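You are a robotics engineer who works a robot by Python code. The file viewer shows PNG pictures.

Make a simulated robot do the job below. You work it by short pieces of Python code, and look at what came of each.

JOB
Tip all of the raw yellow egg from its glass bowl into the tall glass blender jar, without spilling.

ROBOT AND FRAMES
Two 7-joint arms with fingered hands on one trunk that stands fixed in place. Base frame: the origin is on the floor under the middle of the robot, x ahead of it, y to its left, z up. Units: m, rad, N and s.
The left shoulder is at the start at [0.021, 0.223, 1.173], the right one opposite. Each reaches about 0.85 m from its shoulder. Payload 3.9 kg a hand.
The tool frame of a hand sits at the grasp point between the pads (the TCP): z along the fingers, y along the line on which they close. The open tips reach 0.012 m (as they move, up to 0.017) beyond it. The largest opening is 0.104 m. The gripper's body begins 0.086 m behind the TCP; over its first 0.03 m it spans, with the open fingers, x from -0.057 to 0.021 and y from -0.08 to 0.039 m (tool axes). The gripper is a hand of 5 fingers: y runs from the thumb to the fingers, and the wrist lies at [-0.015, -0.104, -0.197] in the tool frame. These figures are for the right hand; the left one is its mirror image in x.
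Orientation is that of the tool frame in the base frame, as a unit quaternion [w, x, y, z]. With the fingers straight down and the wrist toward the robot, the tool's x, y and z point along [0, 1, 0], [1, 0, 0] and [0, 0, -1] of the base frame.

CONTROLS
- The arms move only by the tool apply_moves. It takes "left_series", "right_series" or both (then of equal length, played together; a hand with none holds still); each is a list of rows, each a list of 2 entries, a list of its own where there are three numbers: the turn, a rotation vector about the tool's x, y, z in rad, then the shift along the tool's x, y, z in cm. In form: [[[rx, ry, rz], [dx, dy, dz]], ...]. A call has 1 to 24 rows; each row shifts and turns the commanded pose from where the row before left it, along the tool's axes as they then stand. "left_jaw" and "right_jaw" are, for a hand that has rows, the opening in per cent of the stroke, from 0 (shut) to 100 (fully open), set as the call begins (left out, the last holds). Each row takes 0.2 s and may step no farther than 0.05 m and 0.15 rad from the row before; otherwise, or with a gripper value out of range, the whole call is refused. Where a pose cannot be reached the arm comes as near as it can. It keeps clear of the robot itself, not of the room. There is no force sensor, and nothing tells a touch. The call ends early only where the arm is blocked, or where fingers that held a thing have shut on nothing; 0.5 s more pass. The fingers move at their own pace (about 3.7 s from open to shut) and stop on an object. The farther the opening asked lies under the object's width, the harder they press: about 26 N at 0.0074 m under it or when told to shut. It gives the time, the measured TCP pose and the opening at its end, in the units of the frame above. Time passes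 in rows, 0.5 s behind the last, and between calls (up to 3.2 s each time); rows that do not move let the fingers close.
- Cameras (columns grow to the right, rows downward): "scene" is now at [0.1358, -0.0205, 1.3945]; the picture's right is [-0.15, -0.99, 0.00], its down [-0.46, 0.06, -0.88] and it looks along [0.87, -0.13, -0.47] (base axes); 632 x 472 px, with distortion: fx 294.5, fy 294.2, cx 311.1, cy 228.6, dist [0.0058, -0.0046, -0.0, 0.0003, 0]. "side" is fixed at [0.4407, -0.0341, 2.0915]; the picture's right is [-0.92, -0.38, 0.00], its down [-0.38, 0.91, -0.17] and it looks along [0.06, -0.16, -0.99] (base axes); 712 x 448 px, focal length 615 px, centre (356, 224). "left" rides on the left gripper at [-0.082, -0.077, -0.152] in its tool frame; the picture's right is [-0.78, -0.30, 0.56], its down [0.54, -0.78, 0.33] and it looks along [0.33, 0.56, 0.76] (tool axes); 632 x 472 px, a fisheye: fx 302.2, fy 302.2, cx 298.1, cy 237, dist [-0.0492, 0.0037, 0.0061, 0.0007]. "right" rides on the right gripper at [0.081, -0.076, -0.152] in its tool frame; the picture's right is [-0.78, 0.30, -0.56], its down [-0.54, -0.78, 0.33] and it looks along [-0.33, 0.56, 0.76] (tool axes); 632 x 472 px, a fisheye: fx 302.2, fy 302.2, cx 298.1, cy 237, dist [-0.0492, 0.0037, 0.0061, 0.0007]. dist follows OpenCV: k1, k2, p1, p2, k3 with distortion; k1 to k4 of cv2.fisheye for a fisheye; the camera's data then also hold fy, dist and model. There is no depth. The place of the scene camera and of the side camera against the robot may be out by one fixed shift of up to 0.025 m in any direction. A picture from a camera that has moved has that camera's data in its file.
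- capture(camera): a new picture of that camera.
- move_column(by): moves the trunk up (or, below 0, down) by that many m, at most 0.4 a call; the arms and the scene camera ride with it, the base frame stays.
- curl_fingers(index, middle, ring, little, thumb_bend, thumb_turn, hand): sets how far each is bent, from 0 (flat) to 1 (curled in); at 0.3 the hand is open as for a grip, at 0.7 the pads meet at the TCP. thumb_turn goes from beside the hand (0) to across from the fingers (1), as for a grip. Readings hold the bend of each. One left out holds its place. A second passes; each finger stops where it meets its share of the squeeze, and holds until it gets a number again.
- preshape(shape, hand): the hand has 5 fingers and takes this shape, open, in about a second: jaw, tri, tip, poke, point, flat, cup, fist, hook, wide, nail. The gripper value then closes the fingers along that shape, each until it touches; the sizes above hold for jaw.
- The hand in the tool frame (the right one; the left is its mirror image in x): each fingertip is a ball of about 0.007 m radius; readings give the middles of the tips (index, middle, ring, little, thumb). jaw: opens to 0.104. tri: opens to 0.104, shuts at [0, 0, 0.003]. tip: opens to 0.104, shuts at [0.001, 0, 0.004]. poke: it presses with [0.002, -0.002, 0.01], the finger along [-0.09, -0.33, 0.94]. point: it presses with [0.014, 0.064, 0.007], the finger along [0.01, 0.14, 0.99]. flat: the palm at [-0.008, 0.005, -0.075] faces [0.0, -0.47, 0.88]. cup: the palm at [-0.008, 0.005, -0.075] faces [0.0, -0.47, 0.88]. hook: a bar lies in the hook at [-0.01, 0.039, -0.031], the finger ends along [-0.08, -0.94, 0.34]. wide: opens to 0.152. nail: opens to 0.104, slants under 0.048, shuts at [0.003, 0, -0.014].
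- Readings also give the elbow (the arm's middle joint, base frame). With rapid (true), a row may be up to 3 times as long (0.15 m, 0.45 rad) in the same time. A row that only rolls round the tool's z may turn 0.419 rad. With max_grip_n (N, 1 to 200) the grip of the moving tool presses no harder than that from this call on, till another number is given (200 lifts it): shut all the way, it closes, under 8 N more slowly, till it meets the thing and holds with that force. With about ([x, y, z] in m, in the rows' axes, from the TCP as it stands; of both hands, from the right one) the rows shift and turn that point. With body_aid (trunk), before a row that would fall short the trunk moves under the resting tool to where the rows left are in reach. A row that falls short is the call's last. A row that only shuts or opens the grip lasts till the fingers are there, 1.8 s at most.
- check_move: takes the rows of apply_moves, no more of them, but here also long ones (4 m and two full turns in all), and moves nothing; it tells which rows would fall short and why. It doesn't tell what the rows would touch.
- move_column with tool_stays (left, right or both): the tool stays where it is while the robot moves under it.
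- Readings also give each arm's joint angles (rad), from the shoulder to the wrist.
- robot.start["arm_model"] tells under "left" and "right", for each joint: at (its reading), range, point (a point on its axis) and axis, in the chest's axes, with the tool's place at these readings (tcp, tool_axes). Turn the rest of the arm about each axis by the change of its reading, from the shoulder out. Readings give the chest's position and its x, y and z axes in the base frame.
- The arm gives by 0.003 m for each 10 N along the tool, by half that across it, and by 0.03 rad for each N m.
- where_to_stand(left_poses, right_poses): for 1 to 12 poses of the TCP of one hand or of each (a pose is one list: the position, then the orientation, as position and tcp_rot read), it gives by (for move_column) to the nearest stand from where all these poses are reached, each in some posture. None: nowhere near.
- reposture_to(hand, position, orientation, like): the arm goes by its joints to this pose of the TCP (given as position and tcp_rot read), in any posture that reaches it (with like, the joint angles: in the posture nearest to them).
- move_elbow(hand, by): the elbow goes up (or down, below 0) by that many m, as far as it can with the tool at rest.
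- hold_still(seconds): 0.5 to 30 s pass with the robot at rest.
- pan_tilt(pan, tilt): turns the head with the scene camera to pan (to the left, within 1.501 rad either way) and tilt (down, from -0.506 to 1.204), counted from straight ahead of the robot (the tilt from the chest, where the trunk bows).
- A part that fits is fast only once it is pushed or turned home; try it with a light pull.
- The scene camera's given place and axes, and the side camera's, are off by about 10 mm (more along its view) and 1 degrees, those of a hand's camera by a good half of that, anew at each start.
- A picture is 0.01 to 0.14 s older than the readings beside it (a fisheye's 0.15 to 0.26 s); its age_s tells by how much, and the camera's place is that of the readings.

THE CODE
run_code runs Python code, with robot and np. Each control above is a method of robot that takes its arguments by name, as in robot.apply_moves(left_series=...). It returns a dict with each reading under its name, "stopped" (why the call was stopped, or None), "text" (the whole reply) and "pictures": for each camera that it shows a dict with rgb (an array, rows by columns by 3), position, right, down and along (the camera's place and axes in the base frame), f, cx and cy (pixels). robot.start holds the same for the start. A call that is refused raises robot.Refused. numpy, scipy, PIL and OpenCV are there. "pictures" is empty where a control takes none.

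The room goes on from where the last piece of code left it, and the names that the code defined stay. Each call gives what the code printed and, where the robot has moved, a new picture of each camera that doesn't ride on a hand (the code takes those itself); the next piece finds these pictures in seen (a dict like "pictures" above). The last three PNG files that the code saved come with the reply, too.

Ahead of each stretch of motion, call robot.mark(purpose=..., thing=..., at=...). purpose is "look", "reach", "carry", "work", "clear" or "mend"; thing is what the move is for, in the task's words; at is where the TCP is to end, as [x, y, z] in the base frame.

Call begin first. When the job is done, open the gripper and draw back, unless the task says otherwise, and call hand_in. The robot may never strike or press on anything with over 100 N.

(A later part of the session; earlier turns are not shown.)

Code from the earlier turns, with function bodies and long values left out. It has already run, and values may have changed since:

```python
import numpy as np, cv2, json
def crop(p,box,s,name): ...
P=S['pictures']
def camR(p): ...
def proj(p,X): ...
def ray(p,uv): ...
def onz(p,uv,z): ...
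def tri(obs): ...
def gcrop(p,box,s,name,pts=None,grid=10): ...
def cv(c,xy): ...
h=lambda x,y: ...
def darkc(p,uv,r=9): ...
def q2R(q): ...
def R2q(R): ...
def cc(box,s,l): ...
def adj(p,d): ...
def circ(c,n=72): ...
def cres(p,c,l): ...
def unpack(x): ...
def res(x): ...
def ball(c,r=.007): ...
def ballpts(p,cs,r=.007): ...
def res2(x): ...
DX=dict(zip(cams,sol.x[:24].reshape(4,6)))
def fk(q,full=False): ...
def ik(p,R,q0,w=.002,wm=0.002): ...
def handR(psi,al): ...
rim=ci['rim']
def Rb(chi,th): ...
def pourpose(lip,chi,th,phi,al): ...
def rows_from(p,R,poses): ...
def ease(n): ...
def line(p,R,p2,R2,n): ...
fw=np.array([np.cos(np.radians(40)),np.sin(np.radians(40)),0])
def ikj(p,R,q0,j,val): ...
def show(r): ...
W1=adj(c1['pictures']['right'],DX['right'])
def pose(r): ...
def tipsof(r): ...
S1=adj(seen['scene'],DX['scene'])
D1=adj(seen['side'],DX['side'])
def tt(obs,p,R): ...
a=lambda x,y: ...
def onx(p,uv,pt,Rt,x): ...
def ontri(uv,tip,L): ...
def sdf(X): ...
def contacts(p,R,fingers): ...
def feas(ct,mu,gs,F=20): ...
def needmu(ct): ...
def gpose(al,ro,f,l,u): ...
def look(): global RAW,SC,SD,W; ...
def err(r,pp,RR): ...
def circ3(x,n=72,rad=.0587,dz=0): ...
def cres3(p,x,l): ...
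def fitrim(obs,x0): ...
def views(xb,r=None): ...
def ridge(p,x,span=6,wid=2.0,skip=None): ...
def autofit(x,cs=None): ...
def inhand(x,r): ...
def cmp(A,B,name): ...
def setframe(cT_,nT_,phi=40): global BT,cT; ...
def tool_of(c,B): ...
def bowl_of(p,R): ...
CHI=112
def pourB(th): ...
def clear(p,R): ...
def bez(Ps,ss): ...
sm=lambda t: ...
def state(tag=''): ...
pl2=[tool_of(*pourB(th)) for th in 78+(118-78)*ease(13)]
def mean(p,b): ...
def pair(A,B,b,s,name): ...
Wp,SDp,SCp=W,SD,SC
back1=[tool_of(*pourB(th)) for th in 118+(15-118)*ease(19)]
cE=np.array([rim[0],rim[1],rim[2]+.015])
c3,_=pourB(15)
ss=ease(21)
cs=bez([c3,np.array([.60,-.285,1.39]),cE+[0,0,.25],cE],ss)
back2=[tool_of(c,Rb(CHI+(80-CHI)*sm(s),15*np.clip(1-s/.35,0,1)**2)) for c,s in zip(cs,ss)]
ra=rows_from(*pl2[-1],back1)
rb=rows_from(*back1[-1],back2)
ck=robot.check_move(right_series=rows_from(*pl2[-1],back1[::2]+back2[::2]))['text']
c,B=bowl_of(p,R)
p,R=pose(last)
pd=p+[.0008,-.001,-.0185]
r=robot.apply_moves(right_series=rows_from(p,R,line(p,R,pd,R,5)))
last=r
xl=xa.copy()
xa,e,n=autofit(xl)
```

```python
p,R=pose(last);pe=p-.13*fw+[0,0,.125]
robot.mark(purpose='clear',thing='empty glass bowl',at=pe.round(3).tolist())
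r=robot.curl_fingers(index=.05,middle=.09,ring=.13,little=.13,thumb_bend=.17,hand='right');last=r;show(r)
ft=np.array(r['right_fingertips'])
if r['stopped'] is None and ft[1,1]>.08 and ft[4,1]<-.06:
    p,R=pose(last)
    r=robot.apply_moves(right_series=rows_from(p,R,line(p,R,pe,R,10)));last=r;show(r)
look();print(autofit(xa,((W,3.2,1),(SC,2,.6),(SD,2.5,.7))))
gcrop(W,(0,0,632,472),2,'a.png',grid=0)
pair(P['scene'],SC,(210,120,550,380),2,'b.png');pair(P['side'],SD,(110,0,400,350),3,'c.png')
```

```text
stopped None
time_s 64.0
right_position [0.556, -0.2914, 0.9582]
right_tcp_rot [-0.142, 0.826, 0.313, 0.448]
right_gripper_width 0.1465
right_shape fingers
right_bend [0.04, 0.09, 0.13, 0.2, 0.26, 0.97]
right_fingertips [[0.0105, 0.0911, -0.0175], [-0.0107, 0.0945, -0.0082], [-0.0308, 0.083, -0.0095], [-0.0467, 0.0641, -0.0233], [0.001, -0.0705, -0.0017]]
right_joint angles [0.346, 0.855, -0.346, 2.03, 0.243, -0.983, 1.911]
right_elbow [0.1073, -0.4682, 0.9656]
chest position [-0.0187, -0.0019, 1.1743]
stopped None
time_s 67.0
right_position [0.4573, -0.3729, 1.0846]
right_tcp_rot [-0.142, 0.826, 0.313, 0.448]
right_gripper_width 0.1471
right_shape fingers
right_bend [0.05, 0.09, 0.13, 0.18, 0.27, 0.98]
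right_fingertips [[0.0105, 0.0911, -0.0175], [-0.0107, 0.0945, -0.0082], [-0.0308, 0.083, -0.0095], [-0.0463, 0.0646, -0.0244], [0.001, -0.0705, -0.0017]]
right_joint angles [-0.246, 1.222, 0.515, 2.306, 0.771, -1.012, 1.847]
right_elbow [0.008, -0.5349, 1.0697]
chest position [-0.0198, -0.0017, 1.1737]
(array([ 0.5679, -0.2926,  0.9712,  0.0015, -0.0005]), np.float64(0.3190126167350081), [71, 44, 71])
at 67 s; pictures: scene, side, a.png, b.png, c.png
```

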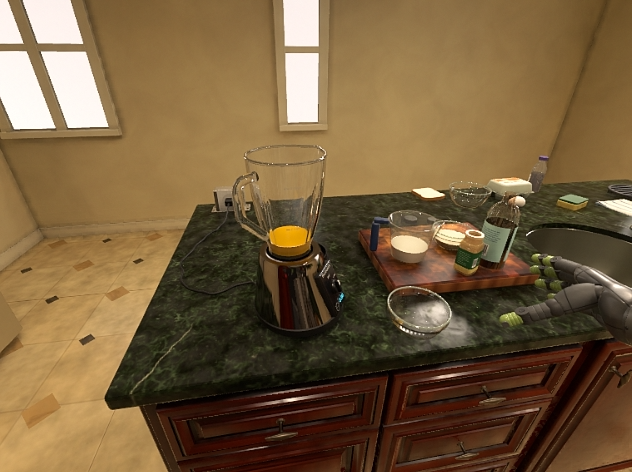

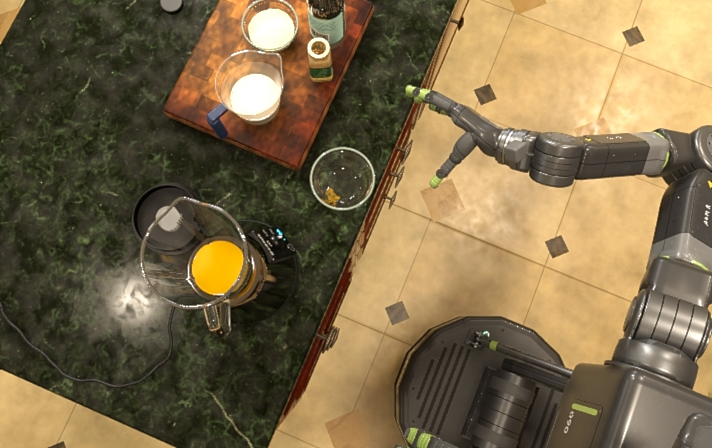

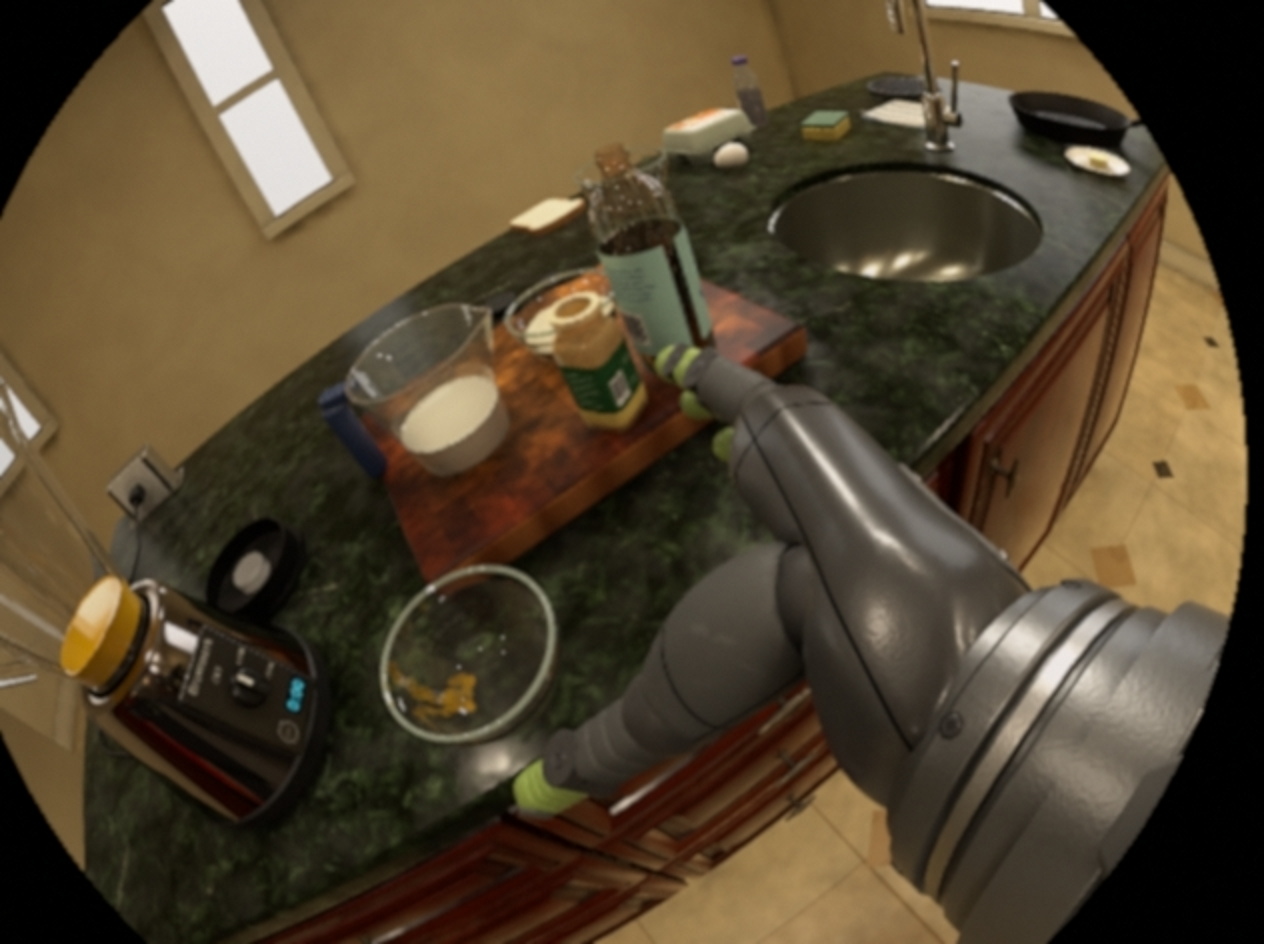

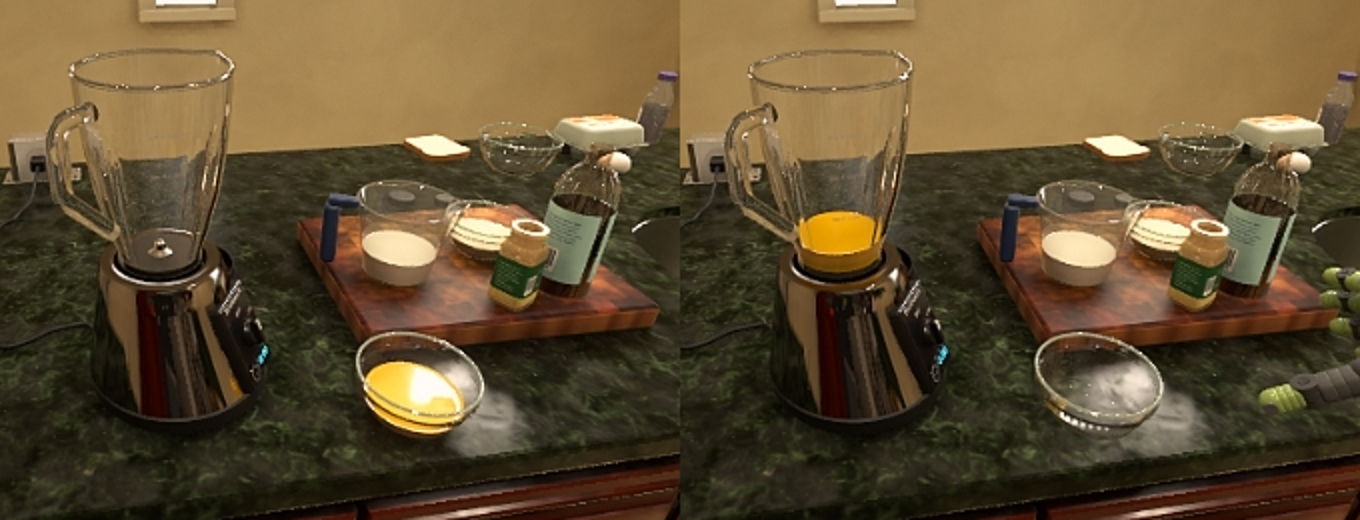

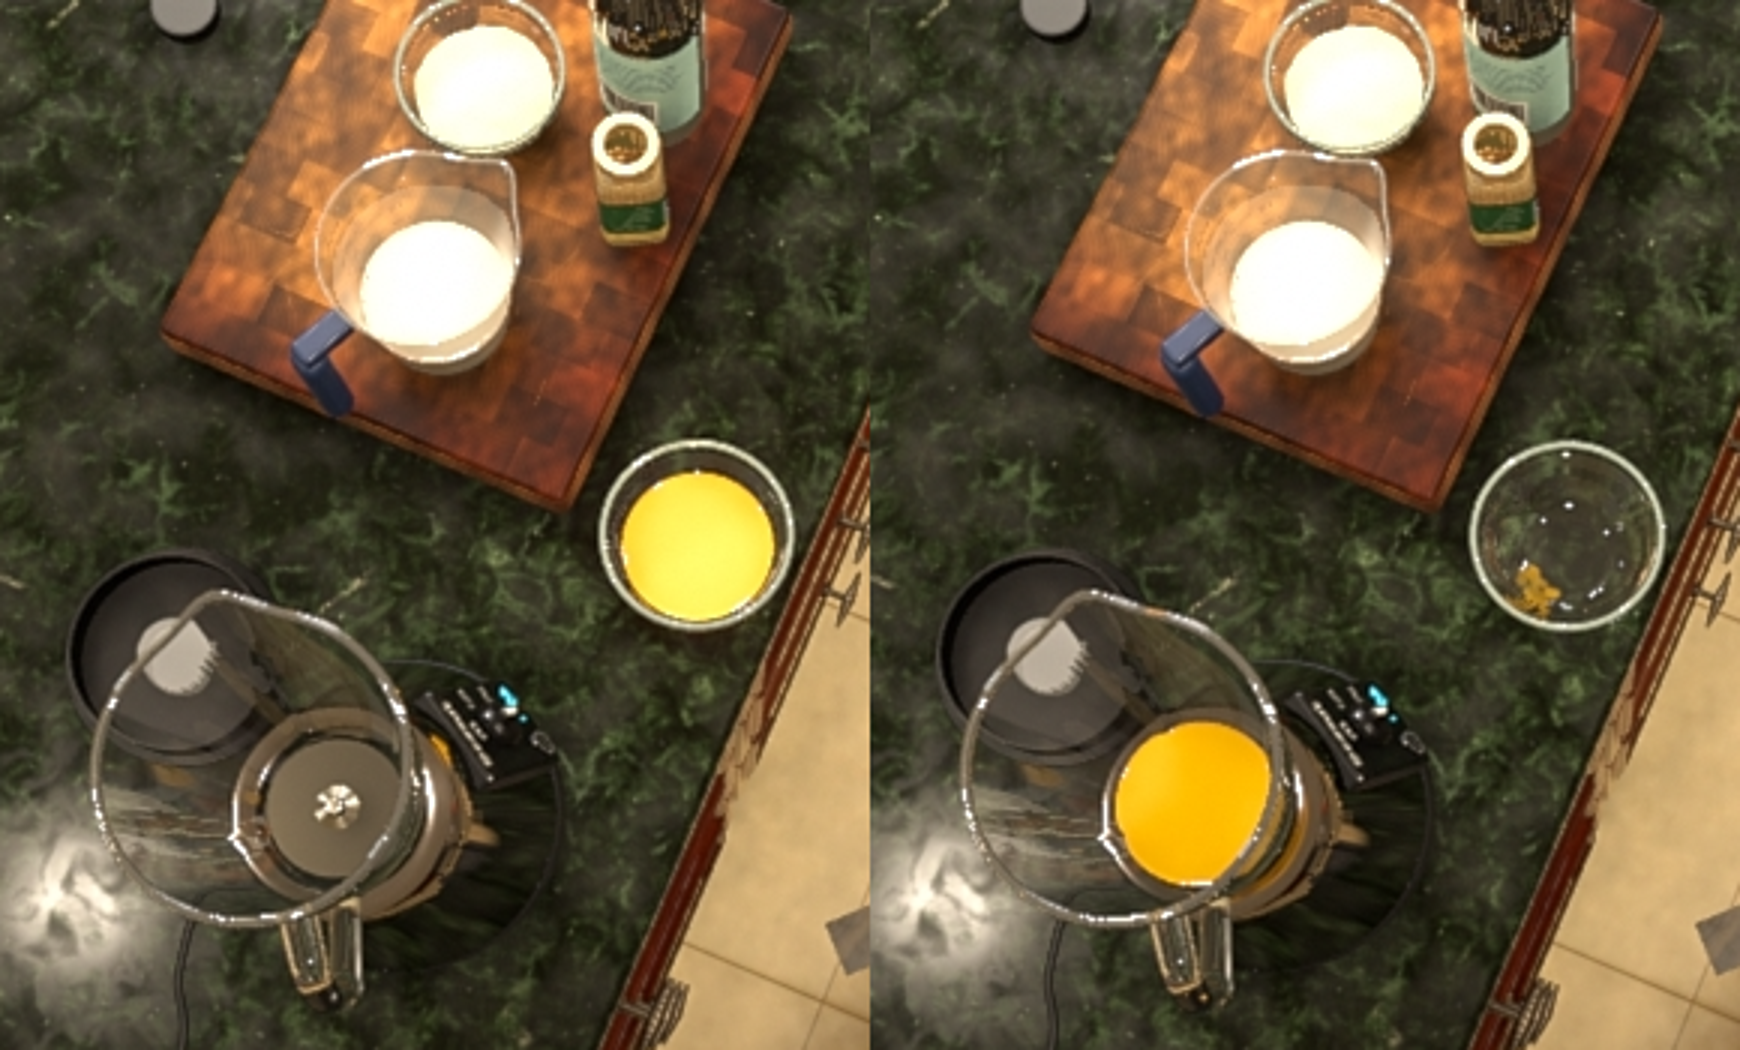

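```python
L=adj(robot.capture(camera='left')['pictures']['left'],DX['left'])
pair(P['side'],SD,(130,175,310,340),4,'a.png');pair(P['scene'],SC,(235,135,365,345),5,'b.png');pair(P['left'],L,(315,90,515,250),4,'c.png')
```

```text
at 67 s; pictures: a.png, b.png, c.png
```

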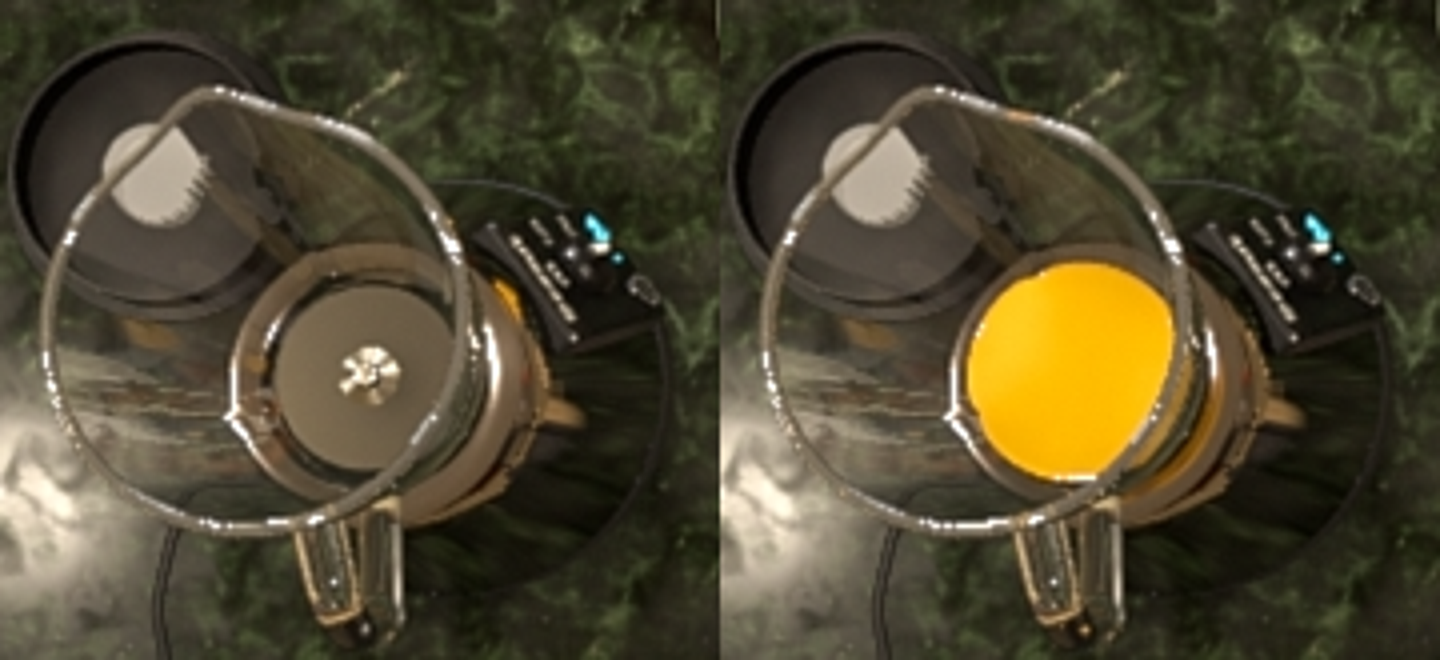

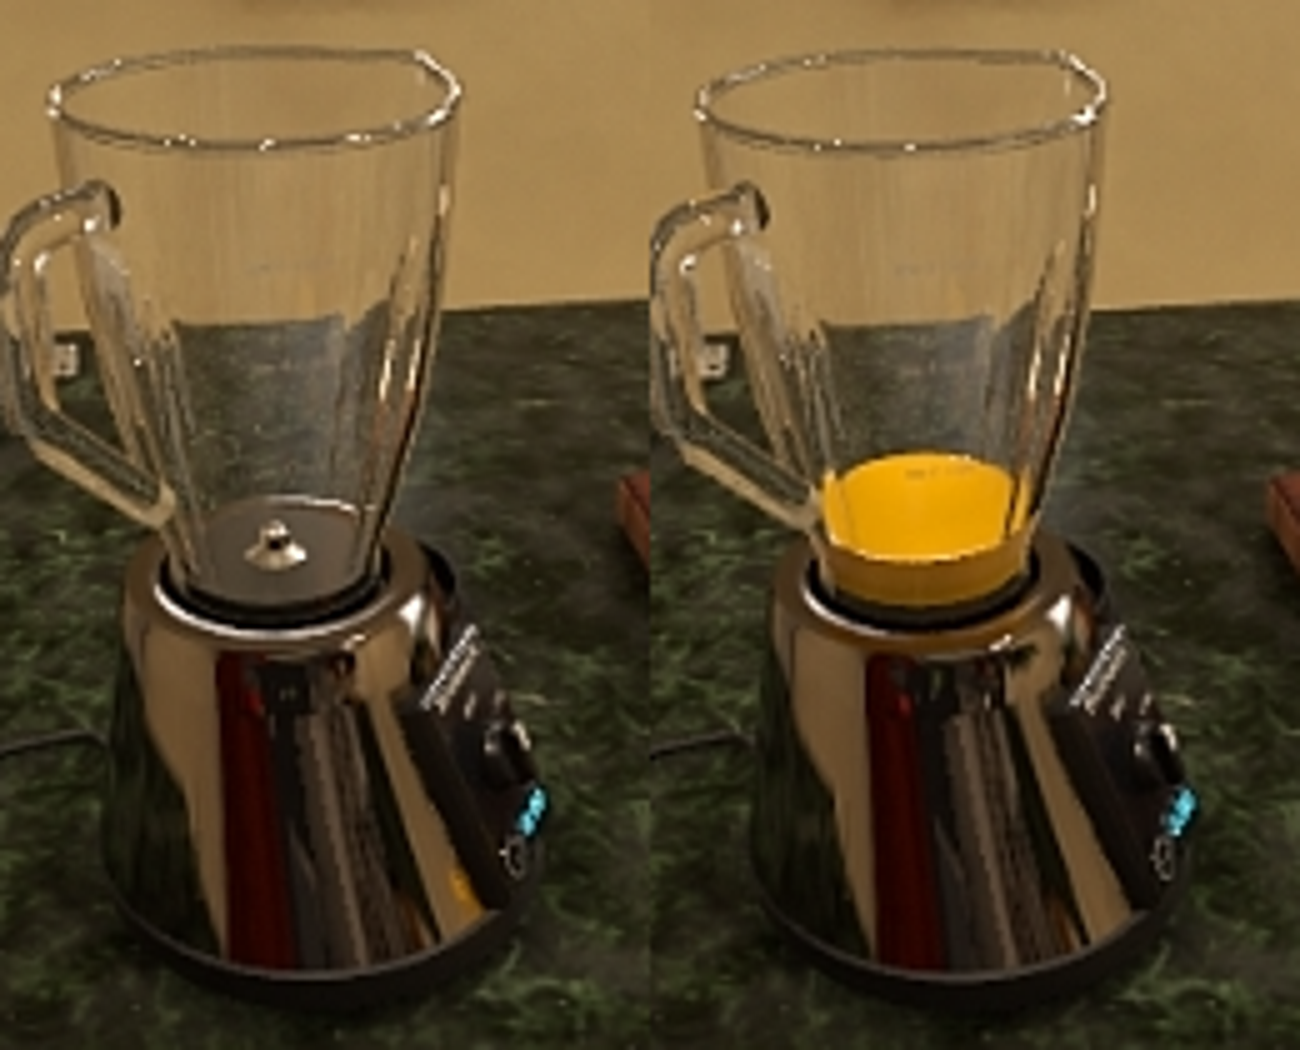

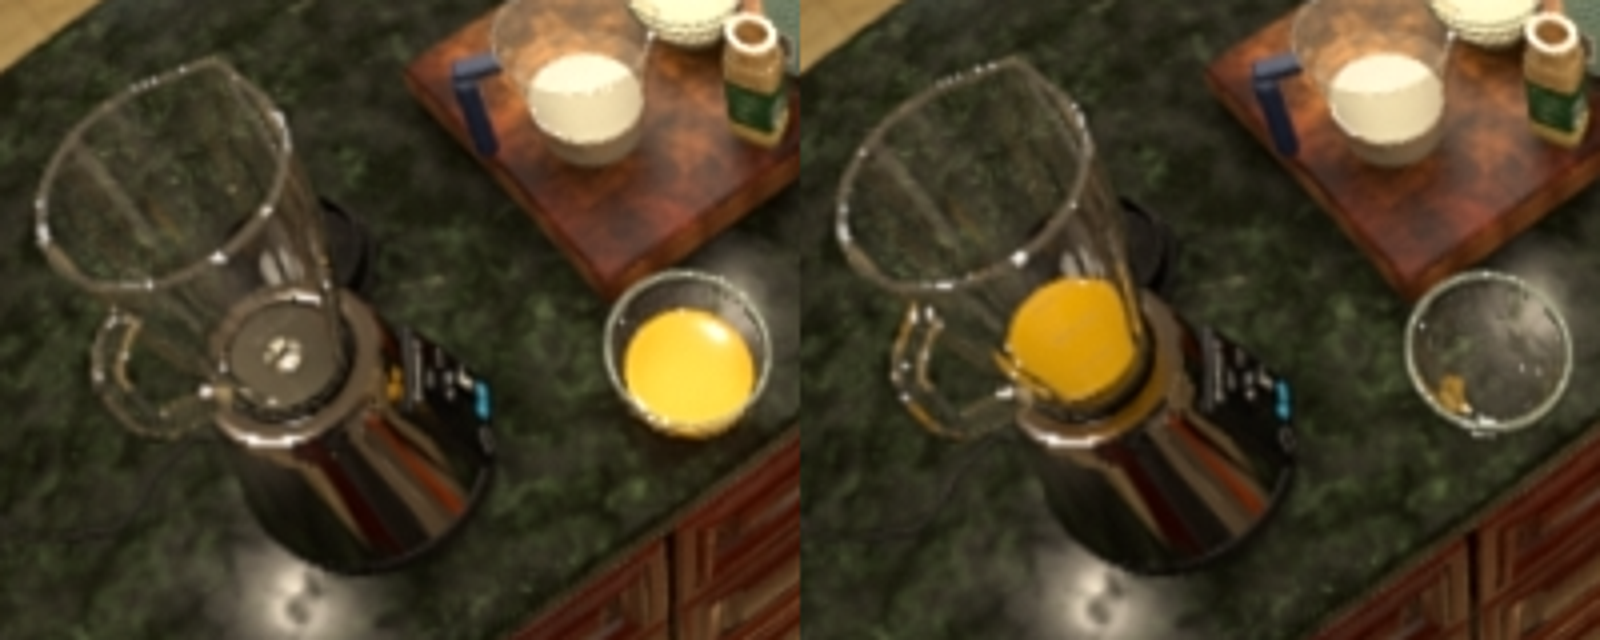

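Request:
hand_in()

```text
Handed in.
```

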